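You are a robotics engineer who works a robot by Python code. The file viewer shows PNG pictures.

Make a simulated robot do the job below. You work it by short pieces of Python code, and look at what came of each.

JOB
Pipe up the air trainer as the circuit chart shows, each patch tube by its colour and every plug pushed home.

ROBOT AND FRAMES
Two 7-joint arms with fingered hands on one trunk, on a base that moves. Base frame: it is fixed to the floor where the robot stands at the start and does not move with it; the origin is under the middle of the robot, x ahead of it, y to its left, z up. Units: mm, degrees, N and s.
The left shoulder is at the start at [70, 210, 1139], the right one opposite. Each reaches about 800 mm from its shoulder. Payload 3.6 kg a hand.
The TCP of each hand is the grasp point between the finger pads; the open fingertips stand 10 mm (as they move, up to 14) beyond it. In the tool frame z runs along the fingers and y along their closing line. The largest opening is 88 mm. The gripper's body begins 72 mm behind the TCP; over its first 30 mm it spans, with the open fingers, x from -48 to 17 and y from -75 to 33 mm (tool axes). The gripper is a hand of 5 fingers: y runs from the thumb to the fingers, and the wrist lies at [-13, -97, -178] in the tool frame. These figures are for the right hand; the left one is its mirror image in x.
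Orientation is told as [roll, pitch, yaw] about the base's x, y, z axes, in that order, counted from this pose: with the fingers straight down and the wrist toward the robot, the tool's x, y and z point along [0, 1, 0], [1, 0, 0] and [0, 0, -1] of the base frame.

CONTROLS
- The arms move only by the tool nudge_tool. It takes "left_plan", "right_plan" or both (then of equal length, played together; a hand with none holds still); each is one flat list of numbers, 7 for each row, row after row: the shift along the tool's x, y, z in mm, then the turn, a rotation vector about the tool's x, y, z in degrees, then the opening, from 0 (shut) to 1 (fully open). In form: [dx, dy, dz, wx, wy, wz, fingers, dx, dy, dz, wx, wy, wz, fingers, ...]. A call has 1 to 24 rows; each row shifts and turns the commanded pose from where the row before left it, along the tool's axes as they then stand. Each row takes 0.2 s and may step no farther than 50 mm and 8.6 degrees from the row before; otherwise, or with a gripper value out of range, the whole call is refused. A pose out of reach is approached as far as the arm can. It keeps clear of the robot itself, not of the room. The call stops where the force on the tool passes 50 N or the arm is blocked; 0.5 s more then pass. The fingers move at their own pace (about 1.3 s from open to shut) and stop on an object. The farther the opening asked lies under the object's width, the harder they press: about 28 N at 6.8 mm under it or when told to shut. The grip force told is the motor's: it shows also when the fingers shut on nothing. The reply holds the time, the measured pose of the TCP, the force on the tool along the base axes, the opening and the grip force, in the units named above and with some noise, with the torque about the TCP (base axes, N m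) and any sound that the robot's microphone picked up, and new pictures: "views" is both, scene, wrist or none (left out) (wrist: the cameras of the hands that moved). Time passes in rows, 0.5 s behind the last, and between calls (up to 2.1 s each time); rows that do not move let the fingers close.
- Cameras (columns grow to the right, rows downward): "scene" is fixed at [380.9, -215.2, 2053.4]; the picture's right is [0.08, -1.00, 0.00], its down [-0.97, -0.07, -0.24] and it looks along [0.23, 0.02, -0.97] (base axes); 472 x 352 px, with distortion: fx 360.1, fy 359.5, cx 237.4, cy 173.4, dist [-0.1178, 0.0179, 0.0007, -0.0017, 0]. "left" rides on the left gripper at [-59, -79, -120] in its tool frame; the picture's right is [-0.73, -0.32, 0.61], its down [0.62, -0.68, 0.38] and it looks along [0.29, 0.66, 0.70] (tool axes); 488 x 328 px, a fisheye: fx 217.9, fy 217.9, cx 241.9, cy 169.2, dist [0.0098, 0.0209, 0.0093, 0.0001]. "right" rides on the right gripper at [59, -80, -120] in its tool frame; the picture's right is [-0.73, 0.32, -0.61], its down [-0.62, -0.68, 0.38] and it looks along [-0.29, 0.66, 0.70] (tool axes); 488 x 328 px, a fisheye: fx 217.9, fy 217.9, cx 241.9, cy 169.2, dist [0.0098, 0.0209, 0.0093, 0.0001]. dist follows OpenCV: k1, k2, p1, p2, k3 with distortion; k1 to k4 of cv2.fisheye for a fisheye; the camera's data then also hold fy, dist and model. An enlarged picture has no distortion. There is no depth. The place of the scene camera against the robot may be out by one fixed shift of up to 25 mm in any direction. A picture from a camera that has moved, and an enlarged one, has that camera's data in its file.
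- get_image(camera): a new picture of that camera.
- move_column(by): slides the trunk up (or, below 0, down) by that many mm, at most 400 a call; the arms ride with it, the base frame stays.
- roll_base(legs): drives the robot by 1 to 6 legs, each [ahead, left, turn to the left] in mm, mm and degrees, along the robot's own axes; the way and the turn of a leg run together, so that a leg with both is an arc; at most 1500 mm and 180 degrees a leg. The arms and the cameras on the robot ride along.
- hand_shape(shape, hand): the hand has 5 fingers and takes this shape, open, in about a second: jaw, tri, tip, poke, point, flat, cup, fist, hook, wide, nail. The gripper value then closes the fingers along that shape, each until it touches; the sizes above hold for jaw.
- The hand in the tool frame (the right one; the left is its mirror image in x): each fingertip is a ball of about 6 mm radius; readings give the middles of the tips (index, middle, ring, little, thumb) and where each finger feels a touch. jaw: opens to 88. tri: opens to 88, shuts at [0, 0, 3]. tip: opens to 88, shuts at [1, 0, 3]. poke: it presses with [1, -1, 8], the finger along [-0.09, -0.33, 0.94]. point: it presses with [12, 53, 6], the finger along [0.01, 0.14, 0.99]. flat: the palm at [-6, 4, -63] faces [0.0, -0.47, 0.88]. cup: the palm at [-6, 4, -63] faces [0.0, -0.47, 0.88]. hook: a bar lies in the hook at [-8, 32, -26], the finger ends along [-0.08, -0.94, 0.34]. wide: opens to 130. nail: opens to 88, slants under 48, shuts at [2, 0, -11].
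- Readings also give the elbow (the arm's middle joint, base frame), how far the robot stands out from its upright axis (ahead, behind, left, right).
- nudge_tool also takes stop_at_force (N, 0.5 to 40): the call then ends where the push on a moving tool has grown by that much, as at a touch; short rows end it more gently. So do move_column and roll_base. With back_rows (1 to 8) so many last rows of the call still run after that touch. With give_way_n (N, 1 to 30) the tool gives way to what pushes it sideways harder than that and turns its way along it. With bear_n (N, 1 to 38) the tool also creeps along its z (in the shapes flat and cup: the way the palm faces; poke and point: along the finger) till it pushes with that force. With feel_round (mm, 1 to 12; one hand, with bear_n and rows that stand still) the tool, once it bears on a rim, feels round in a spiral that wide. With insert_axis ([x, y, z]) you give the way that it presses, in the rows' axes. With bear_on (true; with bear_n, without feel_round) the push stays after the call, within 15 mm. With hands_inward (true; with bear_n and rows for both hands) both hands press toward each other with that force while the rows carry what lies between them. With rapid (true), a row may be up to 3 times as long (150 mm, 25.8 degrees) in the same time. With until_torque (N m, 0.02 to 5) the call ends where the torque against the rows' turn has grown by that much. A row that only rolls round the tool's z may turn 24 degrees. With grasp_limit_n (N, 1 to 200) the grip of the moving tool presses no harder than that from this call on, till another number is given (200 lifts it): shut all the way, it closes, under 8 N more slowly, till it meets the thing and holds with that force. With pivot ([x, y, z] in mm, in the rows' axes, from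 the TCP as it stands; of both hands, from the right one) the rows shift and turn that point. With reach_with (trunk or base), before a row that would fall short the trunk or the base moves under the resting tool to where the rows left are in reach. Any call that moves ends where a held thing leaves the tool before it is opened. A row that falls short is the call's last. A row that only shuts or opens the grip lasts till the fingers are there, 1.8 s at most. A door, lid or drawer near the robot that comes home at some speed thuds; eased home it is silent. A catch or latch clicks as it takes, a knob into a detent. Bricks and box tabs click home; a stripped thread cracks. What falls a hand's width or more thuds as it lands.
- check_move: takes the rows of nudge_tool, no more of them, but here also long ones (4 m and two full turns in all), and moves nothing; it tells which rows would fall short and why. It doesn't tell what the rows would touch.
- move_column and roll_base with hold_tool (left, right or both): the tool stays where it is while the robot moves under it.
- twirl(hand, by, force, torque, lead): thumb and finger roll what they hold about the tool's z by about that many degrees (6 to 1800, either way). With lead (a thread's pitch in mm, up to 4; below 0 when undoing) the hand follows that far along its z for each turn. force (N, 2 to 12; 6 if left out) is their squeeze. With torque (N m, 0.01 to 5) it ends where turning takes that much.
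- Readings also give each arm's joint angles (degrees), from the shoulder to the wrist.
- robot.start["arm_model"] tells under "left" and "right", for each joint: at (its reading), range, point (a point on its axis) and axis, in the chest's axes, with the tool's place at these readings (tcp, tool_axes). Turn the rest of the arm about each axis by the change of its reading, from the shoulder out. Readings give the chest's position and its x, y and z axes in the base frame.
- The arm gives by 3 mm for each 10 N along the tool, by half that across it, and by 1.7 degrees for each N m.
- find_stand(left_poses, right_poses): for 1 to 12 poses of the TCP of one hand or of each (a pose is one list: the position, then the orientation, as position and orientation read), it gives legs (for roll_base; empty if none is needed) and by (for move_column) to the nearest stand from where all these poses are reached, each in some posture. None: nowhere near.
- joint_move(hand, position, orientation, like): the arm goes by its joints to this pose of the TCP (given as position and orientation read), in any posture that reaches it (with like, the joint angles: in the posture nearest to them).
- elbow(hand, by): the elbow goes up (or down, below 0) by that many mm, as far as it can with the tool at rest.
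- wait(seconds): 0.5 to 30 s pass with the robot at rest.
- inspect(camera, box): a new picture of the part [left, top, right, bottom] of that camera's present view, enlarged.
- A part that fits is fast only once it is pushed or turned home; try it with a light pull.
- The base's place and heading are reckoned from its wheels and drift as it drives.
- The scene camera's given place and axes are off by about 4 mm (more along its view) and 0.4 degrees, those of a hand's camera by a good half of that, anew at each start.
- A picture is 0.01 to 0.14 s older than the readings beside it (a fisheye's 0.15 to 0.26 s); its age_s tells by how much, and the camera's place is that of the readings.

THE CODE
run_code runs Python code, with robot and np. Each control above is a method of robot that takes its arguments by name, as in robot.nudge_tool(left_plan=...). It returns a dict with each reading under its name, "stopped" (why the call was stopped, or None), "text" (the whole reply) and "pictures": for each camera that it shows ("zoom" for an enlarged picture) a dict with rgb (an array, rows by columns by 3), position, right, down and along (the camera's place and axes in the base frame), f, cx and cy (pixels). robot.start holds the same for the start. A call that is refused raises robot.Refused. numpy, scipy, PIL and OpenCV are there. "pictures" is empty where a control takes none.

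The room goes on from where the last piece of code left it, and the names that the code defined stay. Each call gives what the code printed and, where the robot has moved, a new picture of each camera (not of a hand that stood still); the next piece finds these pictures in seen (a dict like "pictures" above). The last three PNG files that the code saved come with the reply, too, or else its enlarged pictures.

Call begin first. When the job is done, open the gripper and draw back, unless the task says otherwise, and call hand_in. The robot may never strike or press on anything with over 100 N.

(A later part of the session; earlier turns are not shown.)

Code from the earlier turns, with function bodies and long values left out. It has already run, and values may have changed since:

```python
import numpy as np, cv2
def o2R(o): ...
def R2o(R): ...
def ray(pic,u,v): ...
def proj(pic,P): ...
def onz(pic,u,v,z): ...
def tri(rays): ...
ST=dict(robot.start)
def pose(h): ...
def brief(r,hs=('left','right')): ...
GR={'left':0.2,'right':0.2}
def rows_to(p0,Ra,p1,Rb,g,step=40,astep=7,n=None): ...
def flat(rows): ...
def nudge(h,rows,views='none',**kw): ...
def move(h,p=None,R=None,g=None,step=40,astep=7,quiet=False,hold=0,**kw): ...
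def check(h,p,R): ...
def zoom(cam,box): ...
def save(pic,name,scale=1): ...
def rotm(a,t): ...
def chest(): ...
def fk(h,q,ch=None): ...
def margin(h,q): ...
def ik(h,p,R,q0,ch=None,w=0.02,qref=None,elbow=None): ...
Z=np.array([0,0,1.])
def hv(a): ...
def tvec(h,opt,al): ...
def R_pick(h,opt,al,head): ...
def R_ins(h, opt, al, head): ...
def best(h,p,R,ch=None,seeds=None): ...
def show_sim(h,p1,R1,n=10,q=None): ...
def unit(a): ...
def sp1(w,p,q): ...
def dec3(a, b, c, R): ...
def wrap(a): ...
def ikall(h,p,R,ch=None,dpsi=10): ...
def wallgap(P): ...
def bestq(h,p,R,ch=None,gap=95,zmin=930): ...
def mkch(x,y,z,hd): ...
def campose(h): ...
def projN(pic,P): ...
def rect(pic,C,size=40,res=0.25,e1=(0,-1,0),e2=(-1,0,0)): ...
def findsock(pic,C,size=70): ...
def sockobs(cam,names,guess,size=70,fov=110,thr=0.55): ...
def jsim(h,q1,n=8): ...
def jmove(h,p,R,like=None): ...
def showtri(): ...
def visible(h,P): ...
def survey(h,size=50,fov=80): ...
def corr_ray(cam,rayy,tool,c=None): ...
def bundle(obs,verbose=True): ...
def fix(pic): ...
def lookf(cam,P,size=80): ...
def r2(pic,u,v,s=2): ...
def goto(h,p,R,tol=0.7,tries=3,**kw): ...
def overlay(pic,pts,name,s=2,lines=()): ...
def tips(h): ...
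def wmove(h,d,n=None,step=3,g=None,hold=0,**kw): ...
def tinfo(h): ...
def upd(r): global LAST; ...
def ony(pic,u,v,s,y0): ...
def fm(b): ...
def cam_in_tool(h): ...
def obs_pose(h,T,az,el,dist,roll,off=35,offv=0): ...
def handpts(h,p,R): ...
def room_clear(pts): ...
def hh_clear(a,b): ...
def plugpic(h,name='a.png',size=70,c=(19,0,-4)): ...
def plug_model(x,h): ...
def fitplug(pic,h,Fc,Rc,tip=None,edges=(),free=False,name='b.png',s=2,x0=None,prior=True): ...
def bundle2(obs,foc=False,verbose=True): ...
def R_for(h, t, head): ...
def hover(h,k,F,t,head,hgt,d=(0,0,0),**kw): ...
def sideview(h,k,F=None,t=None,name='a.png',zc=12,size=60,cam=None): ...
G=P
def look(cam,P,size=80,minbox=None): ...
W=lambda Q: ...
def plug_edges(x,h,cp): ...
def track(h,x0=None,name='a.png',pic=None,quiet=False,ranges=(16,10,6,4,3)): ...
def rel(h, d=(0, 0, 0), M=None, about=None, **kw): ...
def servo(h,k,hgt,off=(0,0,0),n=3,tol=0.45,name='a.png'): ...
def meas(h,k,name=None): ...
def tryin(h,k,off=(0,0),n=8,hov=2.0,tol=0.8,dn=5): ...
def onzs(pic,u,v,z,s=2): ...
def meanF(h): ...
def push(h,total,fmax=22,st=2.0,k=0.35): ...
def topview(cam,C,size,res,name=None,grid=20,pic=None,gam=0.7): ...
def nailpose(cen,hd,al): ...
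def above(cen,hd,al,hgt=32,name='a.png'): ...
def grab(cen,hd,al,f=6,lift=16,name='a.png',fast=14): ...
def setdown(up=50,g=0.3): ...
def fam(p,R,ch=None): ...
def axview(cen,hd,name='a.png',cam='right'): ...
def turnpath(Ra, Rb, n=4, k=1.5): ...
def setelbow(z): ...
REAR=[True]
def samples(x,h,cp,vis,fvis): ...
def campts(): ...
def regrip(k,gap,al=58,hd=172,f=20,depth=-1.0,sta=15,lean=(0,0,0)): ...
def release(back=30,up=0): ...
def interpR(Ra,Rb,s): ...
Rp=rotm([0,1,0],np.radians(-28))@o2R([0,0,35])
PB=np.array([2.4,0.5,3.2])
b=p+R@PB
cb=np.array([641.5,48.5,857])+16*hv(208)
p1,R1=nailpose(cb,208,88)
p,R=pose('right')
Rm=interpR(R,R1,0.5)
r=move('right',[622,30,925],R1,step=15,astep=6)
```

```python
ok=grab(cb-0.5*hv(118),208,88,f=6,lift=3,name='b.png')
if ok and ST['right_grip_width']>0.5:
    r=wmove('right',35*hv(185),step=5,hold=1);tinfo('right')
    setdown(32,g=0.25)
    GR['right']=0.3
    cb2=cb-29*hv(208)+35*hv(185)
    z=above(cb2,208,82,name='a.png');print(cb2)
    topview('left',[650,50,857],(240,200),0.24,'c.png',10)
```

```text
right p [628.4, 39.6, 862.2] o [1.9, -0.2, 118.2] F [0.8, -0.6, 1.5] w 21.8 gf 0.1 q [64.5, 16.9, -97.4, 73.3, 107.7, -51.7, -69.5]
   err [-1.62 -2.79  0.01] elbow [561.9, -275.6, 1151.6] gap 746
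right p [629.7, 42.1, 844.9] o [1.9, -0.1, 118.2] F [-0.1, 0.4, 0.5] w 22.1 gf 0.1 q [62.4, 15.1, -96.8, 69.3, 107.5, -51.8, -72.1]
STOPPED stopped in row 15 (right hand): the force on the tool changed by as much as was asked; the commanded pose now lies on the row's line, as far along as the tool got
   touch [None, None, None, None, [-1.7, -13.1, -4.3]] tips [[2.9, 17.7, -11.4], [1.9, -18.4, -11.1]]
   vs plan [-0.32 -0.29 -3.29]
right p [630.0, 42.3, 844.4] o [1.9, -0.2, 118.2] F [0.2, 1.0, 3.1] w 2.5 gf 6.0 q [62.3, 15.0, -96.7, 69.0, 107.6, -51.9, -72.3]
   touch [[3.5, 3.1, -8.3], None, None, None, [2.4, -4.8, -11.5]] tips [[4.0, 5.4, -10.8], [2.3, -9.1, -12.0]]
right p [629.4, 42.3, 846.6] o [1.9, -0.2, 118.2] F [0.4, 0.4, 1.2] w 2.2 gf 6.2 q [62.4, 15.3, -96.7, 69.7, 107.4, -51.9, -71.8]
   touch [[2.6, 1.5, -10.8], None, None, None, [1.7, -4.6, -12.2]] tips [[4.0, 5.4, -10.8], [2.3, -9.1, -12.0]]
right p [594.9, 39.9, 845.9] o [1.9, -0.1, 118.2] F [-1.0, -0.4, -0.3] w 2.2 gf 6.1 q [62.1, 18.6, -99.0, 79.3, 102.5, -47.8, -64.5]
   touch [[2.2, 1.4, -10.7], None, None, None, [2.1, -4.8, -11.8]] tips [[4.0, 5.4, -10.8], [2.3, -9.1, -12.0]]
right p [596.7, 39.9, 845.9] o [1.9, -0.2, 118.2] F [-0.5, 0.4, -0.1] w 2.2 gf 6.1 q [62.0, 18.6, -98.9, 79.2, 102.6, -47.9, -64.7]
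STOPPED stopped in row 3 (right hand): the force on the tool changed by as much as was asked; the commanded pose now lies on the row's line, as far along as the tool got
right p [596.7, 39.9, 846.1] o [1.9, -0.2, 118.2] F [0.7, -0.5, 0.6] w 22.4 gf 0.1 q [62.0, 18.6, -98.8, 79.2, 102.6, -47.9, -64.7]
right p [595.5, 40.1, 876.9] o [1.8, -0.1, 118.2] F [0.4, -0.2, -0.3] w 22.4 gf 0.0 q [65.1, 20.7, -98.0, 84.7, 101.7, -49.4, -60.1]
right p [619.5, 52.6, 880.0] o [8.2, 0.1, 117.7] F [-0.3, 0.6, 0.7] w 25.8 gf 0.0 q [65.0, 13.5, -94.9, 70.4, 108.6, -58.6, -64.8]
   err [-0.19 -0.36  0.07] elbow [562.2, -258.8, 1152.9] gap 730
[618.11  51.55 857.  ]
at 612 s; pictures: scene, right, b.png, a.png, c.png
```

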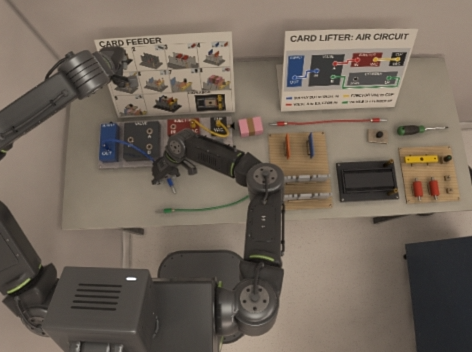

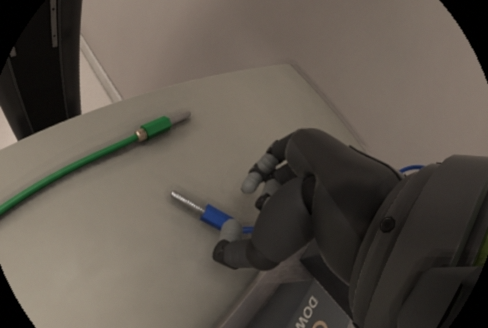

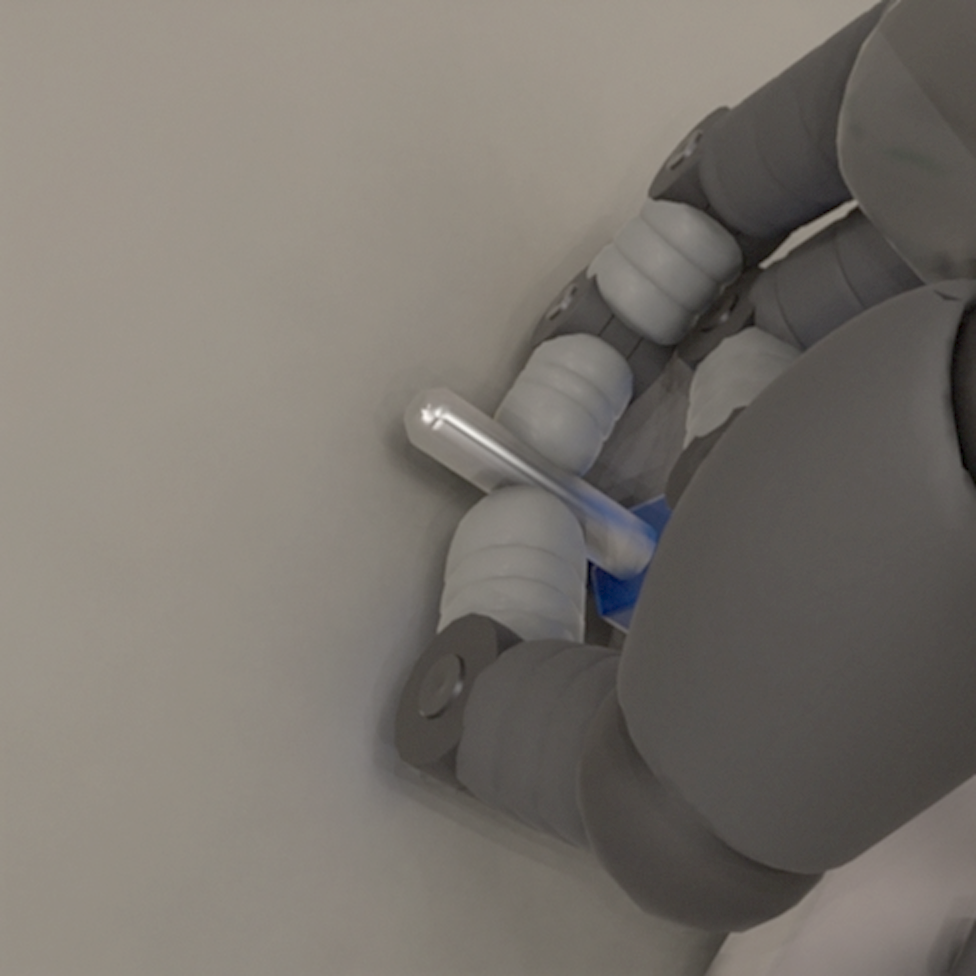

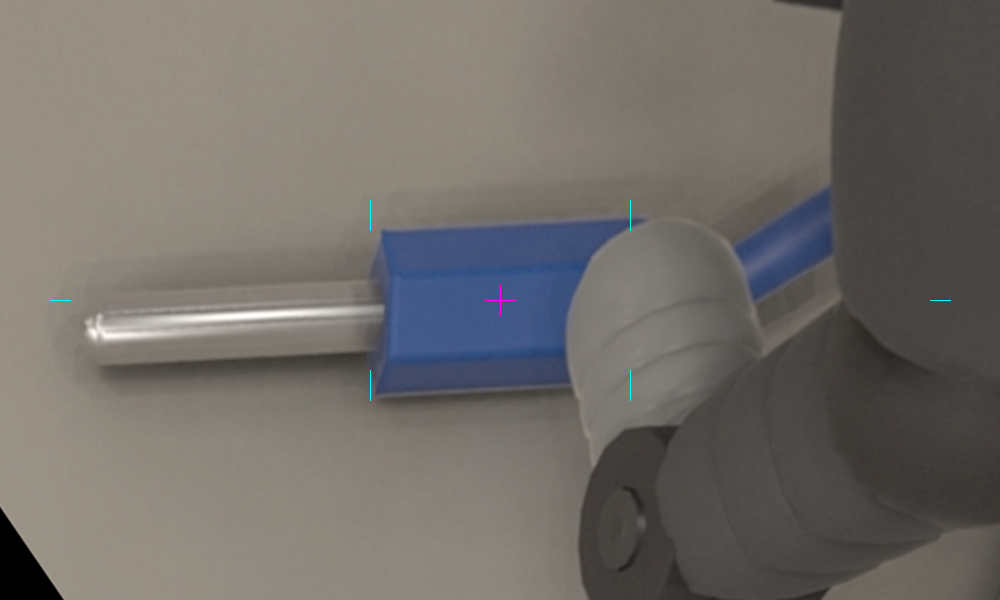

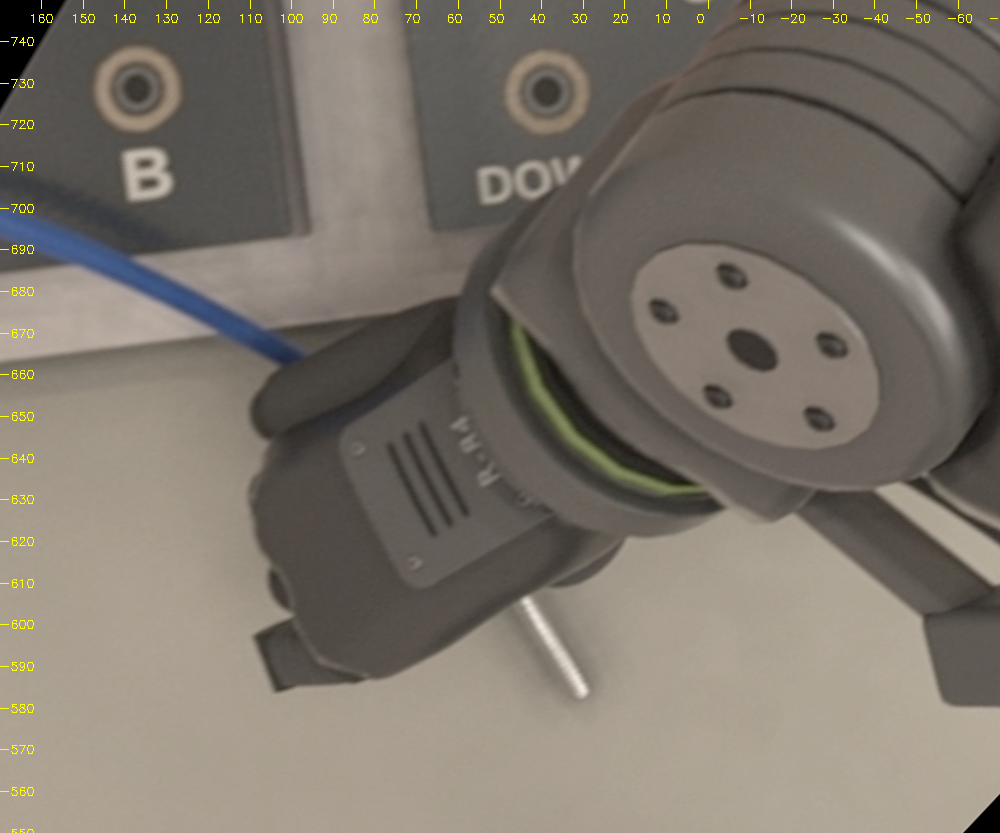

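```python
cb3=cb2-1.0*hv(208)-0.9*hv(118)
ok=grab(cb3,210,80,f=6.5,lift=16,name='b.png')
REAR[0]=True
m=track('right',[17.5,-2.5,-7,78,0,12],name='a.png')
p,R=pose('right');t=m['t'];F=m['F']
for hd in (170,185,200,215):
    Rt=R_for('right',t,hd);pt=G['IN']+Z*25-Rt@(F+30*t)
    s=ikall('right',pt,Rt,None);s.sort(key=lambda a:-a[0])
    print(hd,pt,'cam',pt+Rt@np.array([63,-84,-128.])-37*Z,[(int(a[0]),a[1].round(0),a[2].round(0)) for a in s[:2]])
```

```text
right p [620.6, 52.3, 861.4] o [9.9, 0.0, 120.2] F [-0.6, 0.9, 0.2] w 25.8 gf 0.1 q [63.0, 10.3, -94.1, 63.3, 110.1, -62.4, -70.6]
   err [-0.07 -0.23 -0.46] elbow [560.2, -239.8, 1142.7] gap 710
right p [620.9, 51.8, 845.5] o [9.9, 0.0, 120.2] F [0.5, -0.8, 1.7] w 25.8 gf 0.0 q [61.7, 8.8, -95.3, 59.6, 111.1, -61.5, -73.5]
STOPPED stopped in row 16 (right hand): the force on the tool changed by as much as was asked; the commanded pose now lies on the row's line, as far along as the tool got
   touch [[-2.9, 16.6, -4.6], None, None, None, [-1.3, -14.8, -5.2]] tips [[0.1, 18.9, -9.5], [1.7, -19.1, -11.2]]
   vs plan [ 0.23 -0.73 -2.36]
right p [619.9, 52.2, 844.0] o [10.0, 0.0, 120.2] F [0.4, -0.7, 1.5] w 10.2 gf 6.3 q [61.5, 8.9, -95.3, 59.6, 111.0, -61.4, -73.5]
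   touch [[2.9, 4.7, -12.6], None, None, None, [0.8, -9.3, -9.8]] tips [[2.6, 7.6, -11.1], [1.6, -13.9, -12.0]]
right p [619.0, 51.7, 859.7] o [9.9, 0.0, 120.2] F [-0.6, 0.2, -0.1] w 9.5 gf 6.2 q [62.9, 10.3, -94.9, 63.2, 110.5, -61.7, -70.9]
   touch [[2.8, 5.3, -12.0], None, None, None, [2.2, -8.0, -11.6]] tips [[2.6, 7.6, -11.1], [1.6, -13.9, -12.0]]
   plug x [15.93 -0.87 -5.37 75.56  0.38 20.46] score 0.45 tip [44.98 -0.67  2.11] ym -1.05
170 [754.98 195.16 968.85] cam [602.92 136.24 903.32] [(15, array([ 52.,  -8., -91.,  65., -30., -53.,  14.]), array([ 512., -147., 1101.])), (15, array([ 47.,  -8., -83.,  65., -35., -51.,   8.]), array([ 497., -148., 1083.]))]
185 [754.83 197.56 968.85] cam [623.2  101.29 903.32] [(23, array([ 51.,   0., -88.,  71., -32., -36.,  10.]), array([ 520., -188., 1095.])), (22, array([ 57.,  -0., -96.,  71., -31., -39.,  18.]), array([ 536., -186., 1116.]))]
200 [754.07 199.84 968.85] cam [651.84  72.78 903.32] [(28, array([ 57.,   5., -92.,  71., -39., -18.,  21.]), array([ 540., -213., 1116.])), (27, array([ 51.,   5., -84.,  71., -30., -15.,   4.]), array([ 524., -214., 1095.]))]
215 [752.74 201.85 968.85] cam [686.88  52.66 903.32] [(29, array([ 57.,   7., -88.,  65.,   8.,   6., -30.]), array([ 542., -221., 1118.])), (29, array([  62.,    6.,  -98.,   65., -128.,   -9.,  114.]), array([ 554., -218., 1138.]))]
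at 621 s; pictures: scene, right, b.png, a.png
```

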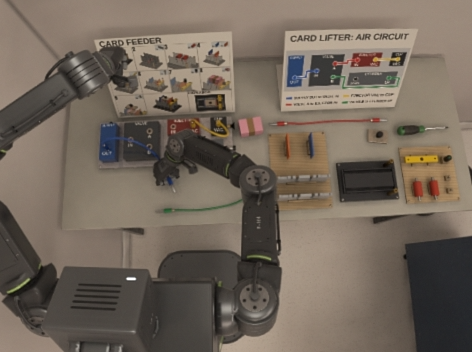

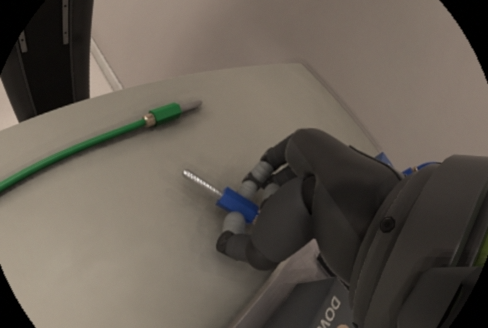

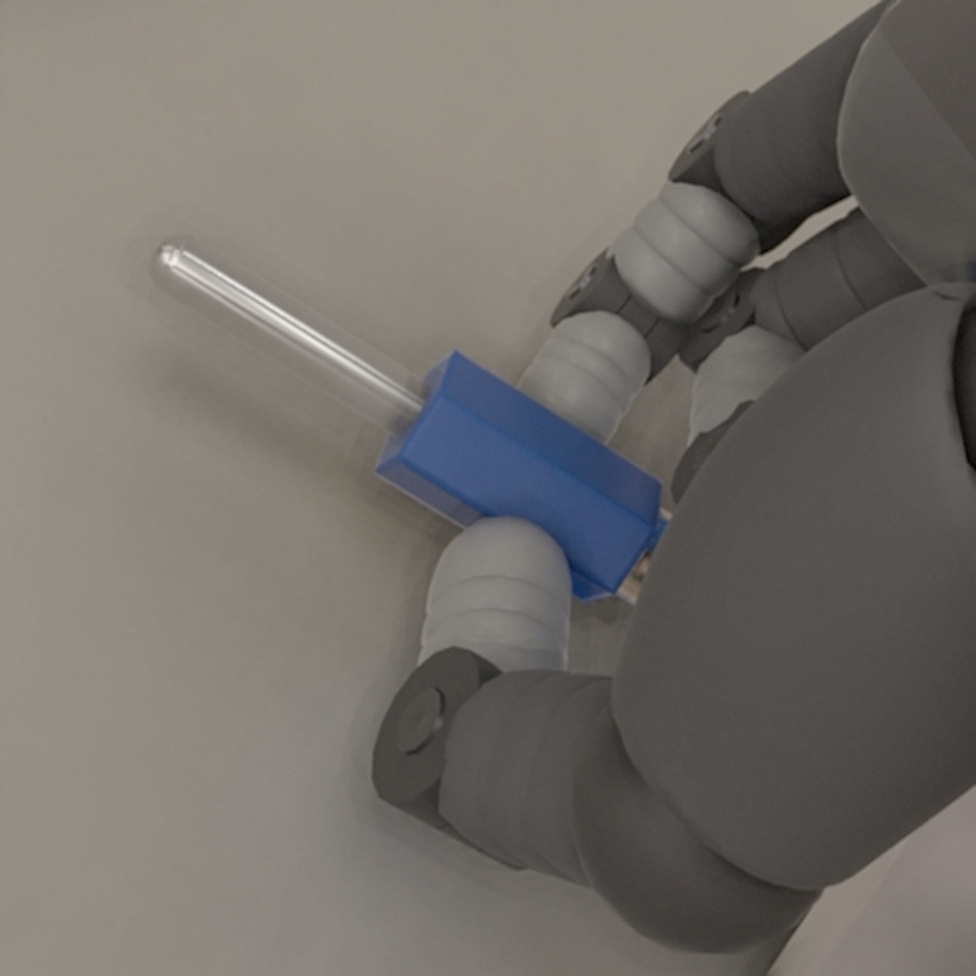

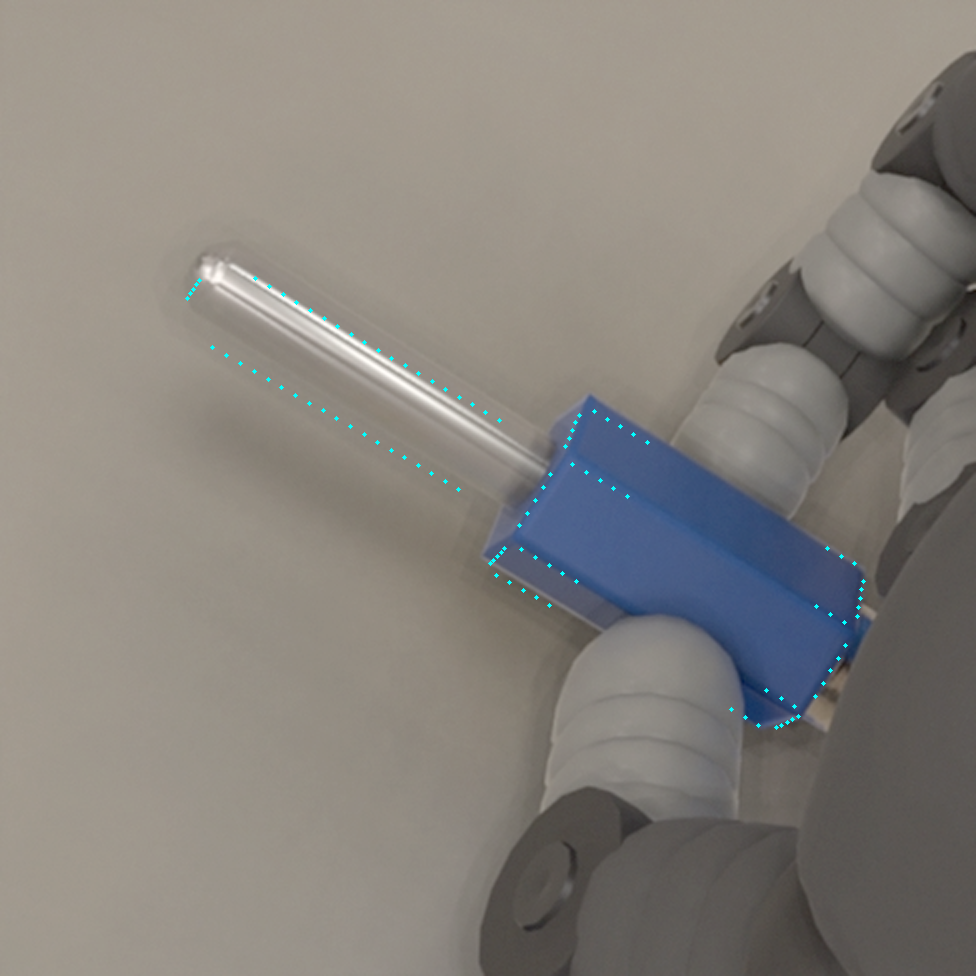

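```python
p,R=pose('right')
Rt=R_for('right',t,192);pt=G['IN']+Z*40-Rt@(F+30*t)
WP=[(p+[5,12,55],interpR(R,Rt,0.08)),(np.array([660,105,965.]),interpR(R,Rt,0.35)),(np.array([700,150,990.]),interpR(R,Rt,0.68)),(np.array([742,188,995.]),Rt)]
rows=[];pa,Ra=p,R
for pb,Rb in WP:
    rows+=rows_to(pa,Ra,pb,Rb,0,n=4);pa,Ra=pb,Rb
print(robot.check_move(right_plan=flat(rows))['text'])
for pb,Rb in WP:
    print(pb,R2o(Rb),'cam',pb+Rb@np.array([63,-84,-128.]),'wrist',pb+Rb@np.array([-13,-97,-178.]))
    s=ikall('right',pb,Rb,None);s.sort(key=lambda a:a[2][2])
    for a in s[::4]: print('   ',int(a[0]),a[1].round(0),a[2].round(0))
```

```text
every row is in reach
right fingertips at the last pose, as now bent (base frame): [[731.0, 193.0, 994.0], [699.0, 176.0, 1013.0], [698.0, 174.0, 1028.0], [696.0, 173.0, 1039.0], [734.0, 171.0, 996.0]]
[624.   63.7 914.7] [  3.12   1.03 118.99] cam [ 614.63  -34.81 1047.43] wrist [ 689.28   -7.35 1093.45]
    2 [ 47.  11. -62.  77.  78. -79. -61.] [ 522. -248. 1090.]
    14 [ 59.  15. -80.  77.  93. -66. -60.] [ 552. -263. 1135.]
    27 [ 72.  15. -99.  77. 110. -54. -62.] [ 575. -261. 1187.]
    29 [  83.   11. -118.   77.  131.  -43.  -71.] [ 589. -241. 1238.]
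    4 [  93.    4. -135.   77.  160.  -36.  -88.] [ 591. -208. 1283.]
[660. 105. 965.] [-19.93   3.34 114.18] cam [ 598.15   -8.38 1068.58] wrist [ 651.36    5.94 1142.13]
    4 [ 40.   6. -50.  90.  53. -76. -60.] [ 496. -229. 1063.]
    17 [ 52.  13. -66.  90.  64. -64. -52.] [ 534. -260. 1107.]
    30 [ 65.  17. -85.  90.  75. -50. -46.] [ 565. -273. 1164.]
    38 [  80.   16. -103.   90.   86.  -36.  -43.] [ 586. -267. 1227.]
    26 [  93.   11. -121.   90.  101.  -22.  -44.] [ 593. -241. 1287.]
    10 [ 104.    2. -137.   90.  144.   -9.  -74.] [ 586. -200. 1339.]
[700. 150. 990.] [-48.27   3.33 107.67] cam [ 593.81   30.49 1033.  ] wrist [ 608.81   27.13 1123.6 ]
    12 [ 21. -10. -34.  94.  21. -64. -83.] [ 407. -157. 1017.]
    18 [ 25.  -5. -40.  94.  24. -61. -75.] [ 430. -182. 1022.]
    10 [  30.    1.  -47.   94. -153.   58.  113.] [ 454. -204. 1032.]
    14 [  42.    9.  -62.   94. -149.   51.  129.] [ 502. -240. 1068.]
    15 [  56.   14.  -79.   94. -148.   43.  146.] [ 543. -258. 1120.]
    5 [  70.   14.  -97.   94. -151.   35.  167.] [ 574. -258. 1182.]
    25 [  91.    7. -122.   94.   13.  -27.   28.] [ 592. -222. 1276.]
[742. 188. 995.] [-75.56   0.38 102.1 ] cam [623.08  76.41 966.47] wrist [ 596.87   58.08 1052.62]
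    8 [  17.  -15.  -34.   81.   16.  -26. -100.] [ 381. -136. 1014.]
    17 [ 25.  -5. -48.  81.   2. -24. -69.] [ 425. -176. 1020.]
    1 [ 41.   4. -71.  81. 162.  27. 158.] [ 494. -216. 1062.]
    29 [ 60.   7. -96.  81. -27. -35.  14.] [ 550. -220. 1131.]
    26 [  73.    3. -113.   81.  -27.  -41.   34.] [ 573. -202. 1184.]
    18 [  83.   -3. -128.   81.  -25.  -47.   51.] [ 580. -170. 1234.]
    4 [  92.  -12. -143.   81.  -20.  -52.   67.] [ 572. -128. 1276.]
at 621 s; pictures: scene
```

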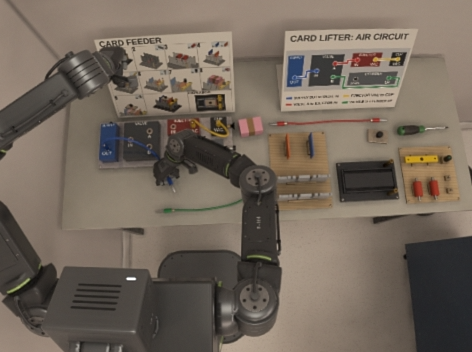

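```python
for pb,Rb in WP:
    r=move('right',pb,Rb,step=9,astep=3.5);tinfo('right')
    if r['stopped'] or r['right_grip_width']<5: break
m=track('right',[16.5,-1.5,-7,79,0,15],name='a.png')
print(m['axis'],m['tip']-G['IN'])
topview('left',[730,180,920],(360,280),0.36,'c.png',20)
```

```text
right p [625.6, 63.9, 913.9] o [3.6, 1.1, 118.7] F [-0.5, 1.0, 0.1] w 9.5 gf 6.4 q [69.5, 14.9, -95.5, 77.2, 106.4, -56.5, -60.5]
   err [ 1.6  0.2 -0.8] ang 0.57
   touch [[3.3, 5.0, -12.6], None, None, None, [1.6, -8.6, -11.1]] tips [[2.6, 7.6, -11.1], [1.6, -13.9, -12.0]]
right p [658.1, 104.5, 966.7] o [-20.2, 3.2, 114.2] F [0.2, 0.3, -0.3] w 9.5 gf 6.6 q [76.7, 16.9, -98.7, 91.3, 81.8, -39.7, -42.0]
   err [-1.9 -0.5  1.7] ang 0.3
   touch [[2.7, 5.7, -12.5], None, None, None, [1.7, -9.2, -10.9]] tips [[2.6, 7.6, -11.1], [1.6, -13.9, -12.0]]
right p [701.5, 150.1, 989.3] o [-48.4, 3.4, 107.7] F [-1.2, -0.2, -0.3] w 9.4 gf 6.6 q [68.5, 14.1, -93.9, 94.5, 29.6, -36.9, -16.1]
   err [ 1.5  0.1 -0.7] ang 0.15
   touch [[2.7, 5.6, -11.8], None, None, None, [1.9, -9.9, -11.1]] tips [[2.6, 7.6, -11.1], [1.6, -13.9, -12.0]]
right p [740.4, 188.3, 995.1] o [-75.6, 0.3, 102.3] F [0.5, -0.2, 0.5] w 9.4 gf 6.8 q [48.0, 6.3, -80.0, 82.4, -21.7, -30.1, -8.2]
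   err [-1.6  0.3  0.1] ang 0.22
   touch [[3.6, 4.8, -11.4], None, None, None, [2.0, -9.9, -11.2]] tips [[2.6, 7.6, -11.1], [1.6, -13.9, -12.0]]
   plug x [17.22 -1.72 -7.61 78.81  0.38 12.23] score 0.74 tip [46.65 -1.52 -1.8 ] ym -2.2500000000000004
[-0.05 -0.01 -1.  ] [-16.85 -11.68  50.35]
at 631 s; pictures: scene, right, a.png, c.png
```

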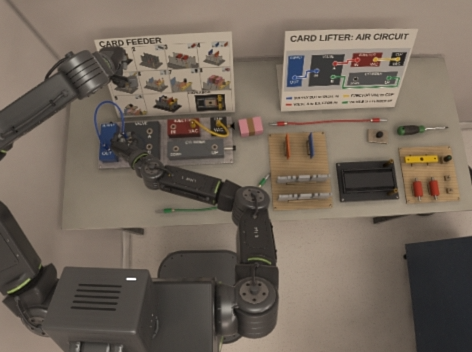

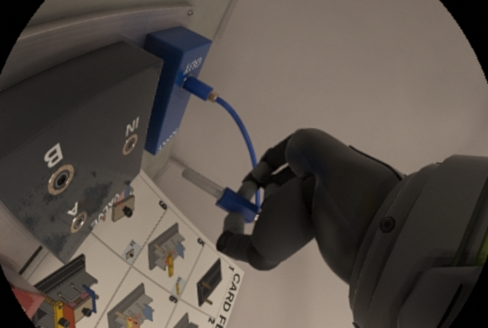

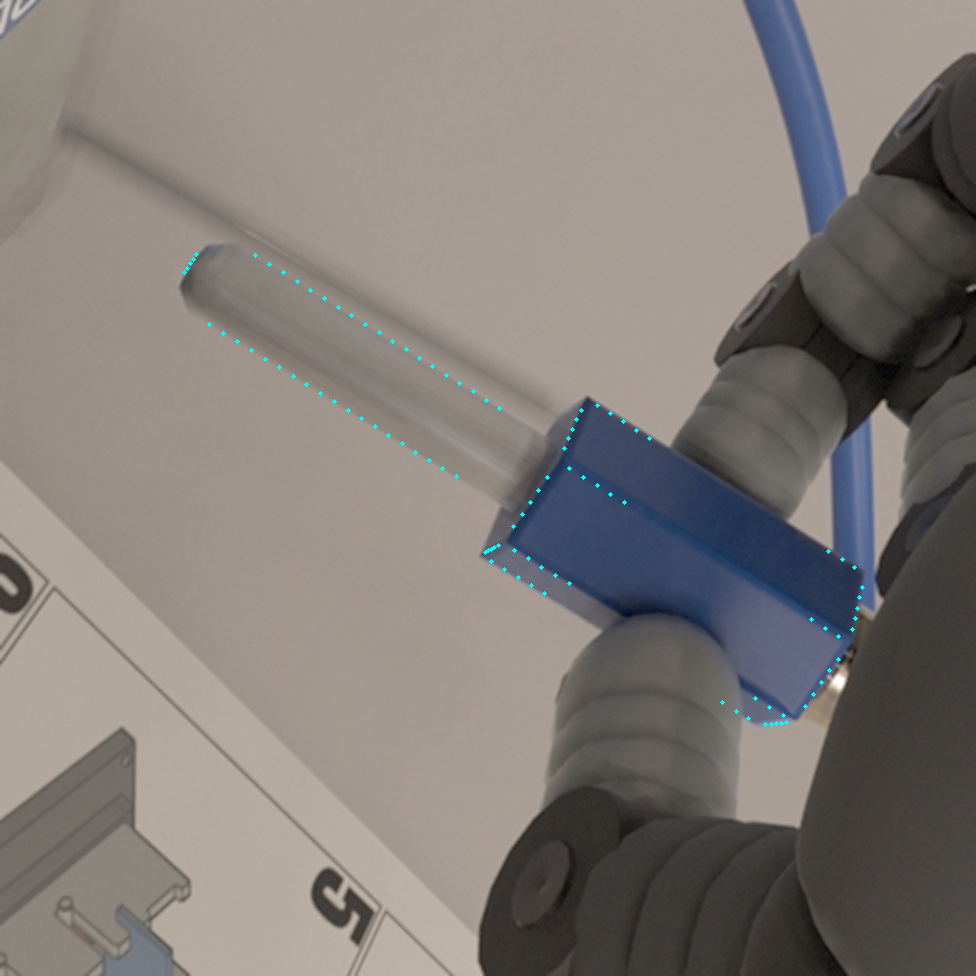

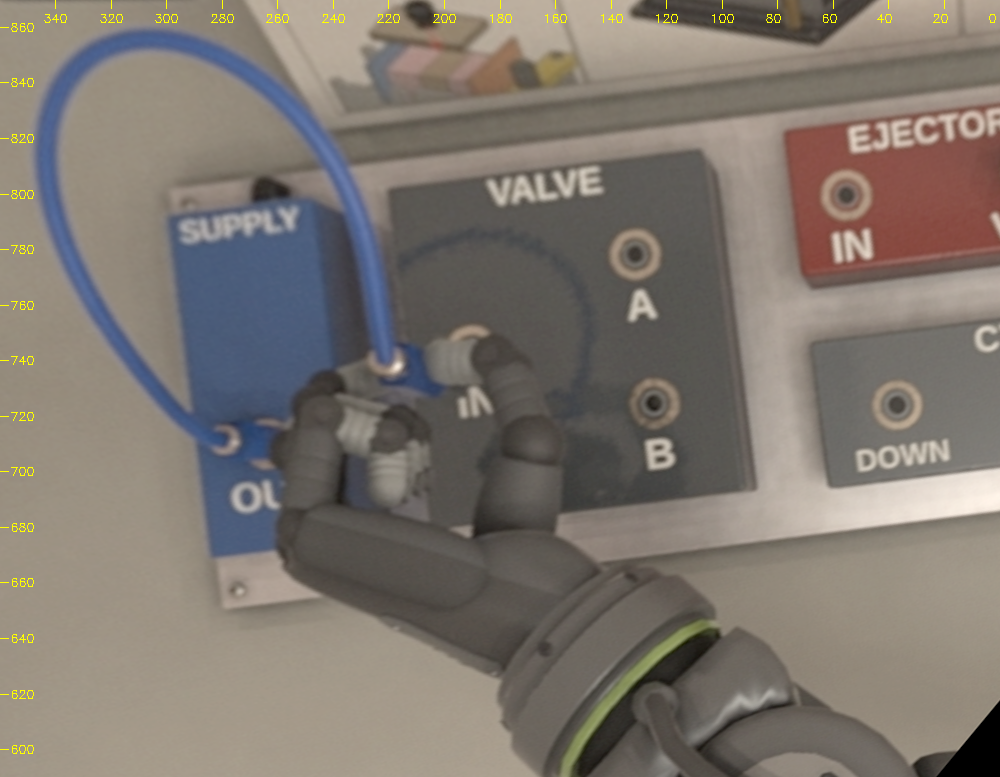

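```python
hover('right','IN',m['F'],m['t'],192,20,step=7,astep=3)
m=meas('right','IN','a.png');tinfo('right');print('cam',campts())
sideview('right','IN',m['F'],m['t'],'b.png',zc=20,size=80)
topview('left',[730,180,920],(240,200),0.24,'c.png',20)
```

```text
right p [756.3, 199.3, 965.0] o [-78.6, 0.3, 101.9] F [-0.3, -0.2, -1.0] w 9.4 gf 6.2 q [41.6, 0.7, -73.6, 70.4, -37.4, -21.1, -3.7]
   err [ 0.32 -0.53 -0.17] elbow [491.4, -196.9, 1061.4] gap 660
   tip-socket [ 0.13 -0.47 19.87] axis [-0.  0. -1.]
  tip-socket [ 1.35  0.39 18.91] tilt 0.3 [-0.   -0.01] x [17.1 -1.5 -7.5 79.   0.1 10.1] sc 0.76 F [-0.3, -0.2, -1.0]
   touch [[3.4, 4.9, -12.4], None, None, None, [1.7, -8.4, -11.0]] tips [[2.6, 7.6, -11.1], [1.6, -13.9, -12.0]]
cam [638.7   88.48 928.98]
view dir [0.71 0.7  0.  ] right [ 0.7  -0.71  0.  ] px/mm 11.25 cam [643.84  94.46 929.45]
at 633 s; pictures: scene, right, a.png, b.png, c.png
```

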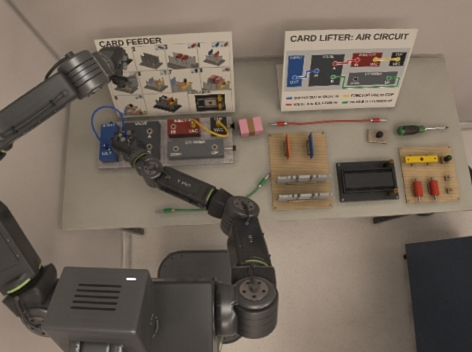

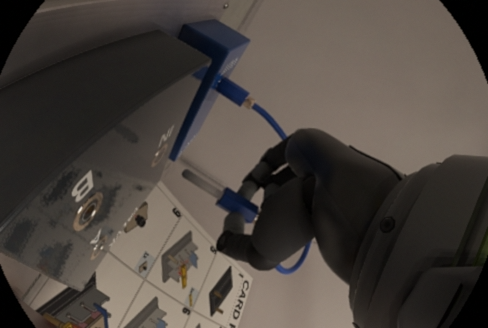

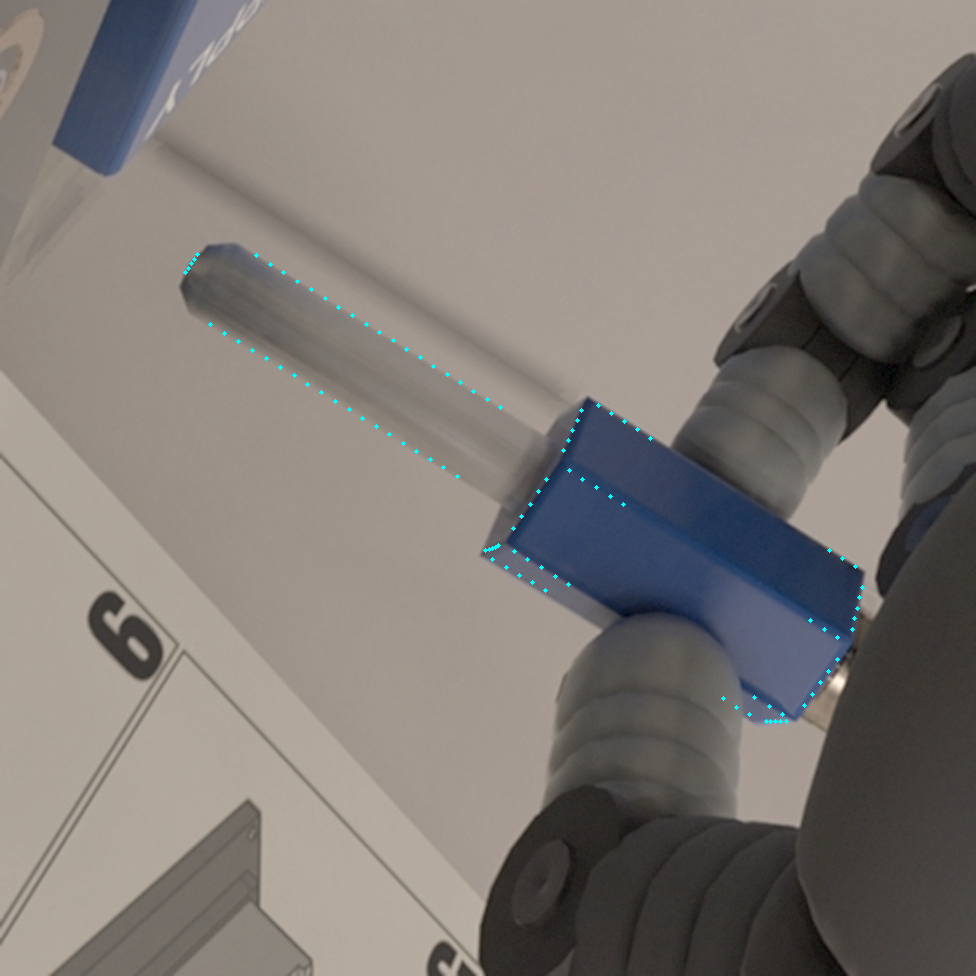

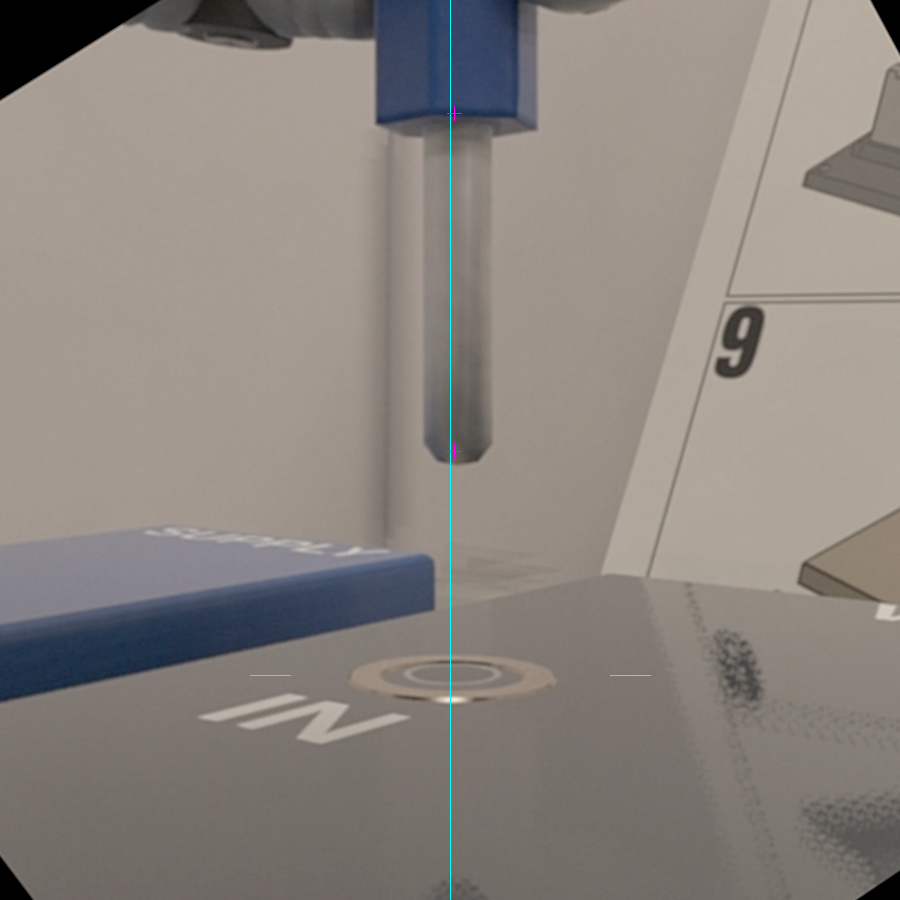

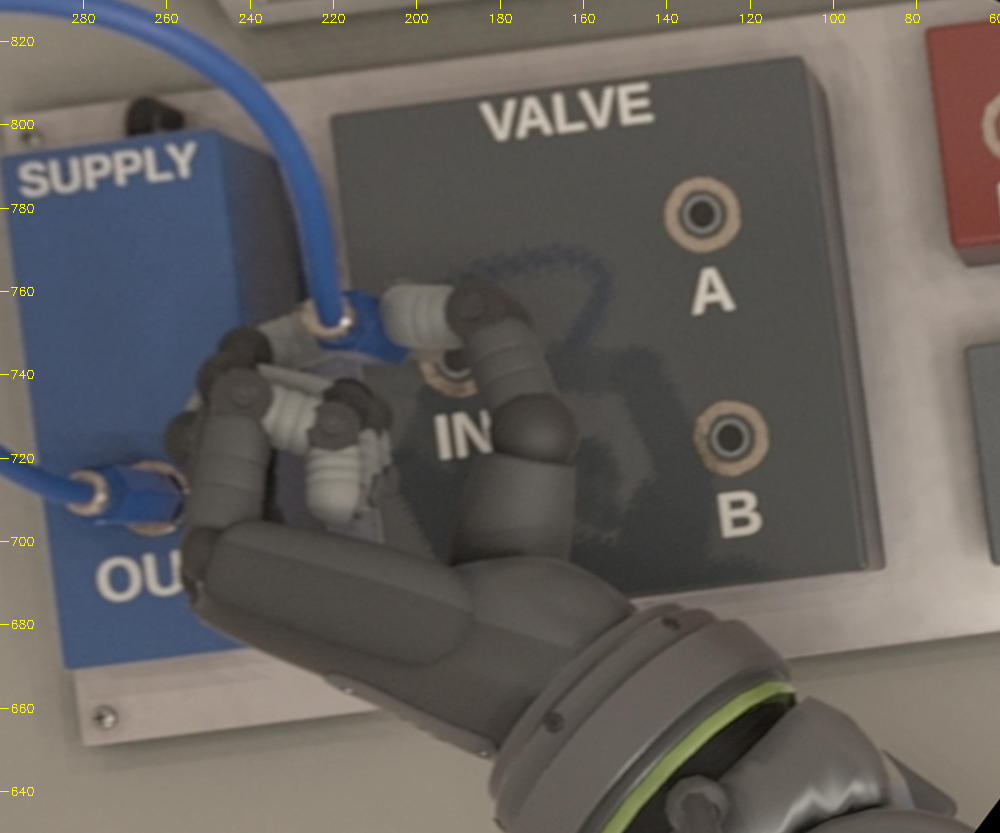

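```python
r=wmove('right',[0,0,-15],step=5,stop_at_force=3)
m=tryin('right','IN',off=(0.1,-0.1),dn=7)
tinfo('right')
if m and m['e'][2]<-4:
    r=wmove('right',[0,0,-10],step=1.0,stop_at_force=3.5)
mm=meas('right','IN','a.png')
sideview('right','IN',mm['F'],mm['t'],'b.png',zc=15,size=70)
```

```text
right p [755.1, 198.2, 949.5] o [-78.6, 0.2, 101.8] F [-0.2, -0.1, 0.1] w 9.4 gf 5.9 q [39.4, -0.4, -72.1, 67.2, -44.1, -18.6, 0.6]
  tip-socket [-1.   -1.12  3.86] tilt 0.3 [-0.   -0.01] x [17.3 -1.7 -7.7 79.  -0.   9.9] sc 0.77 F [-0.2, -0.1, 0.1]
  tip-socket [ 1.52 -0.33  2.51] tilt 0.5 [-0.01 -0.01] x [17.2 -1.6 -7.7 79.2 -0.1 10. ] sc 0.73 F [-0.4, -0.2, -0.4]
  tip-socket [ 1.57 -0.48  2.13] tilt 0.3 [-0.   -0.01] x [17.3 -1.8 -7.9 79.  -0.   9.6] sc 0.77 F [0.6, 0.2, -1.1]
  tip-socket [-0.13  0.23  1.  ] tilt 0.5 [-0.   -0.01] x [17.3 -1.7 -7.8 79.2 -0.1  9.9] sc 0.77 F [0.4, 0.2, -0.7]
  down: None
  tip-socket [ 2.09  0.9  -6.46] tilt 2.9 [0.05 0.  ] x [17.2 -1.8 -7.1 75.9 -0.1  9.7] sc 0.75 F [0.0, 0.2, -1.2]
   touch [[2.9, 4.7, -12.2], None, None, None, [2.1, -8.6, -11.0]] tips [[2.6, 7.6, -11.1], [1.6, -13.9, -12.0]]
right p [754.3, 199.1, 934.3] o [-78.6, 0.2, 101.8] F [-0.6, 0.9, 2.4] w 9.4 gf 6.3 q [39.7, -1.3, -74.0, 63.6, -52.9, -18.1, 10.7]
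STOPPED stopped in row 8 (right hand): the force on the tool changed by as much as was asked; the commanded pose now lies on the row's line, as far along as the tool got
  tip-socket [  0.02   0.75 -11.06] tilt 1.5 [0.03 0.01] x [16.7 -1.8 -7.8 77.2  0.5 10.3] sc 0.61 F [-0.6, 0.9, 2.4]
view dir [0.72 0.7  0.  ] right [ 0.7  -0.72  0.  ] px/mm 12.857142857142858 cam [641.74  94.86 898.95]
at 640 s; pictures: scene, right, a.png, b.png
```

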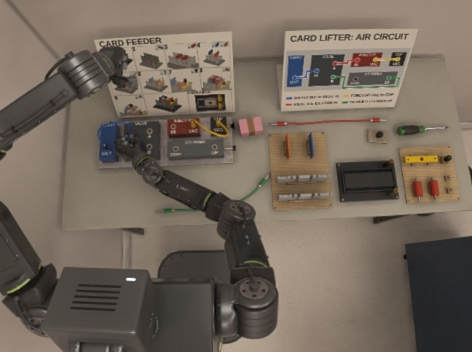

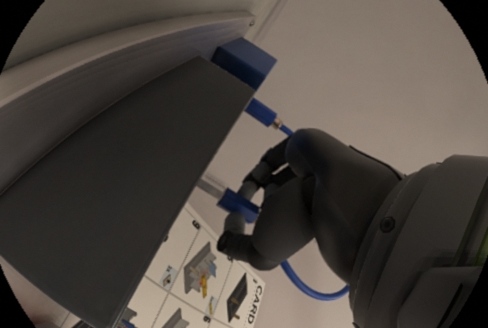

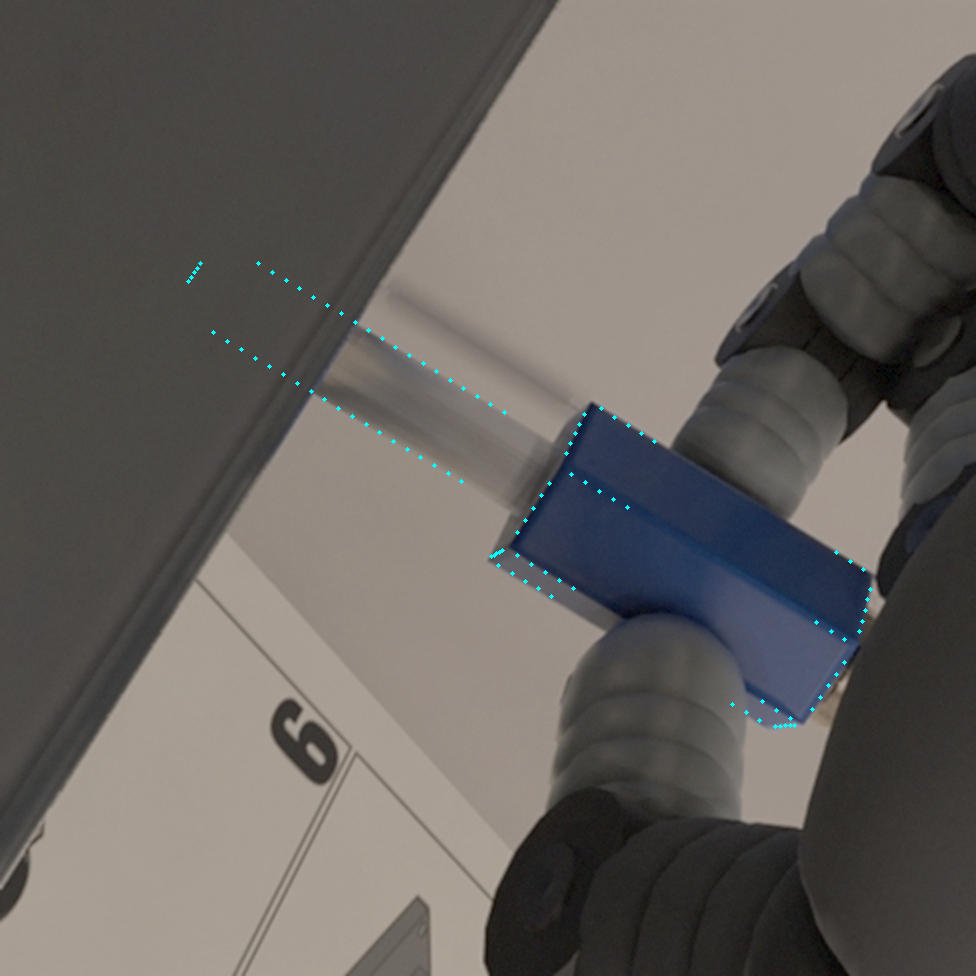

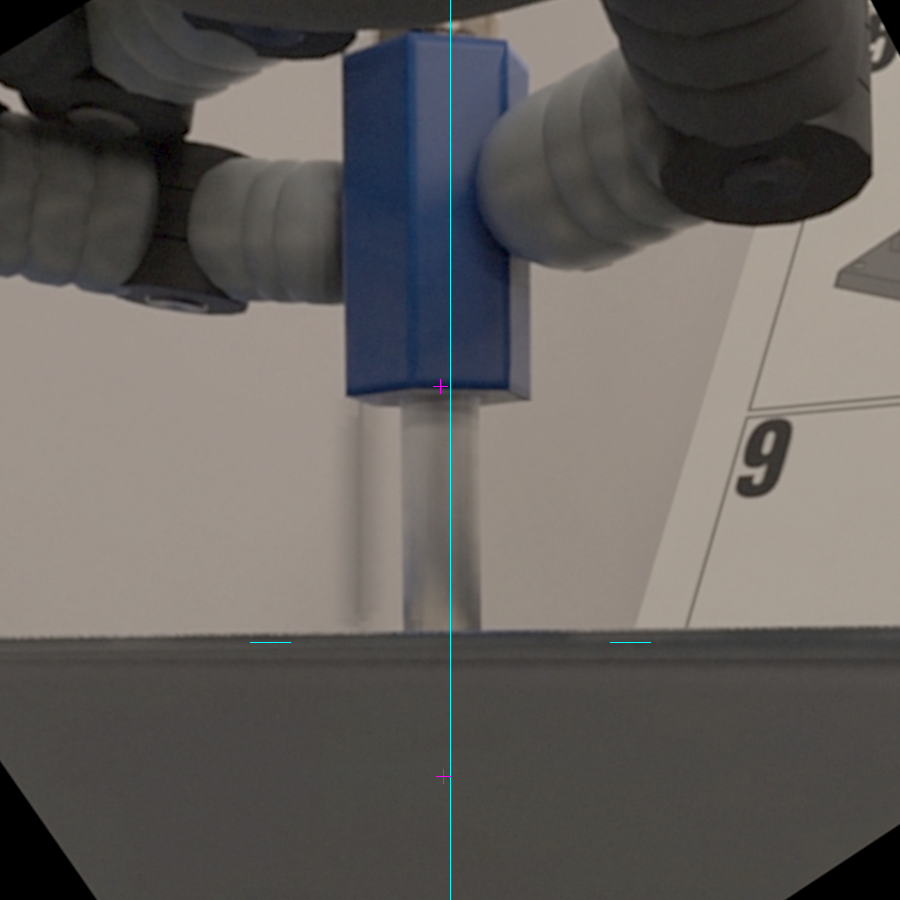

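```python
release(36,22)
r=upd(robot.hand_shape(shape='tip',hand='right'));brief(r,('right',))
r=wmove('right',[0,0,0],g=0.33,n=1,hold=2)
sideview('right','IN',name='a.png',zc=25,size=100)
regrip('IN',19,al=58,hd=195,sta=31,depth=3.0,f=14)
sideview('right','IN',name='b.png',zc=28,size=90)
```

```text
right p [746.1, 195.6, 934.4] o [-78.6, 0.3, 101.8] F [0.6, 0.2, 0.0] w 29.7 gf 0.0 q [39.1, 0.2, -75.3, 66.8, -50.8, -20.2, 8.8]
right p [717.5, 192.2, 954.6] o [-78.6, 0.2, 101.9] F [0.7, -0.3, -0.6] w 29.8 gf 0.1 q [40.5, 4.3, -79.7, 78.0, -40.7, -27.9, 1.6]
right p [717.6, 192.2, 954.6] o [-78.6, 0.2, 101.9] F [-0.2, 0.4, 0.7] w 83.4 gf 0.0 q [40.5, 4.3, -79.7, 78.0, -40.7, -27.9, 1.7]
right p [717.6, 192.2, 954.6] o [-78.6, 0.2, 101.9] F [0.5, 0.1, 0.0] w 27.8 gf 0.1 q [40.5, 4.3, -79.7, 78.0, -40.7, -27.9, 1.7]
view dir [0.79 0.61 0.  ] right [ 0.61 -0.79  0.  ] px/mm 9.0 cam [605.94  87.36 920.05]
right p [736.2, 190.9, 959.5] o [-58.1, 0.0, 104.9] F [-1.2, -1.3, 0.1] w 28.9 gf 0.2 q [60.7, 5.6, -92.5, 78.0, 6.2, -27.6, -5.8]
   err [ 2.09 -1.97  0.68] elbow [550.5, -218.1, 1131.8] gap 688
right p [742.7, 195.8, 953.7] o [-58.1, 0.1, 105.4] F [-0.7, -0.1, 0.7] w 28.9 gf 0.0 q [60.8, 4.5, -92.9, 74.8, 6.8, -25.1, -6.2]
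   err [0.39 0.74 0.18] elbow [550.4, -210.6, 1135.0] gap 680
   touch None tips [[0.3, 19.9, 3.2], [-0.7, -21.1, 3.3]]
right p [742.9, 195.5, 953.7] o [-57.9, -0.1, 105.4] F [-0.4, -0.9, 0.3] w 2.8 gf 6.4 q [60.9, 4.5, -93.0, 74.8, 7.0, -25.1, -6.3]
   touch [[1.0, 5.5, 2.8], None, None, None, [-0.3, -4.1, 3.5]] tips [[0.5, 8.6, 3.4], [-2.3, -7.6, 2.7]]
view dir [0.71 0.71 0.  ] right [ 0.71 -0.71  0.  ] px/mm 10.0 cam [632.65  83.16 968.08]
at 653 s; pictures: scene, right, a.png, b.png
```

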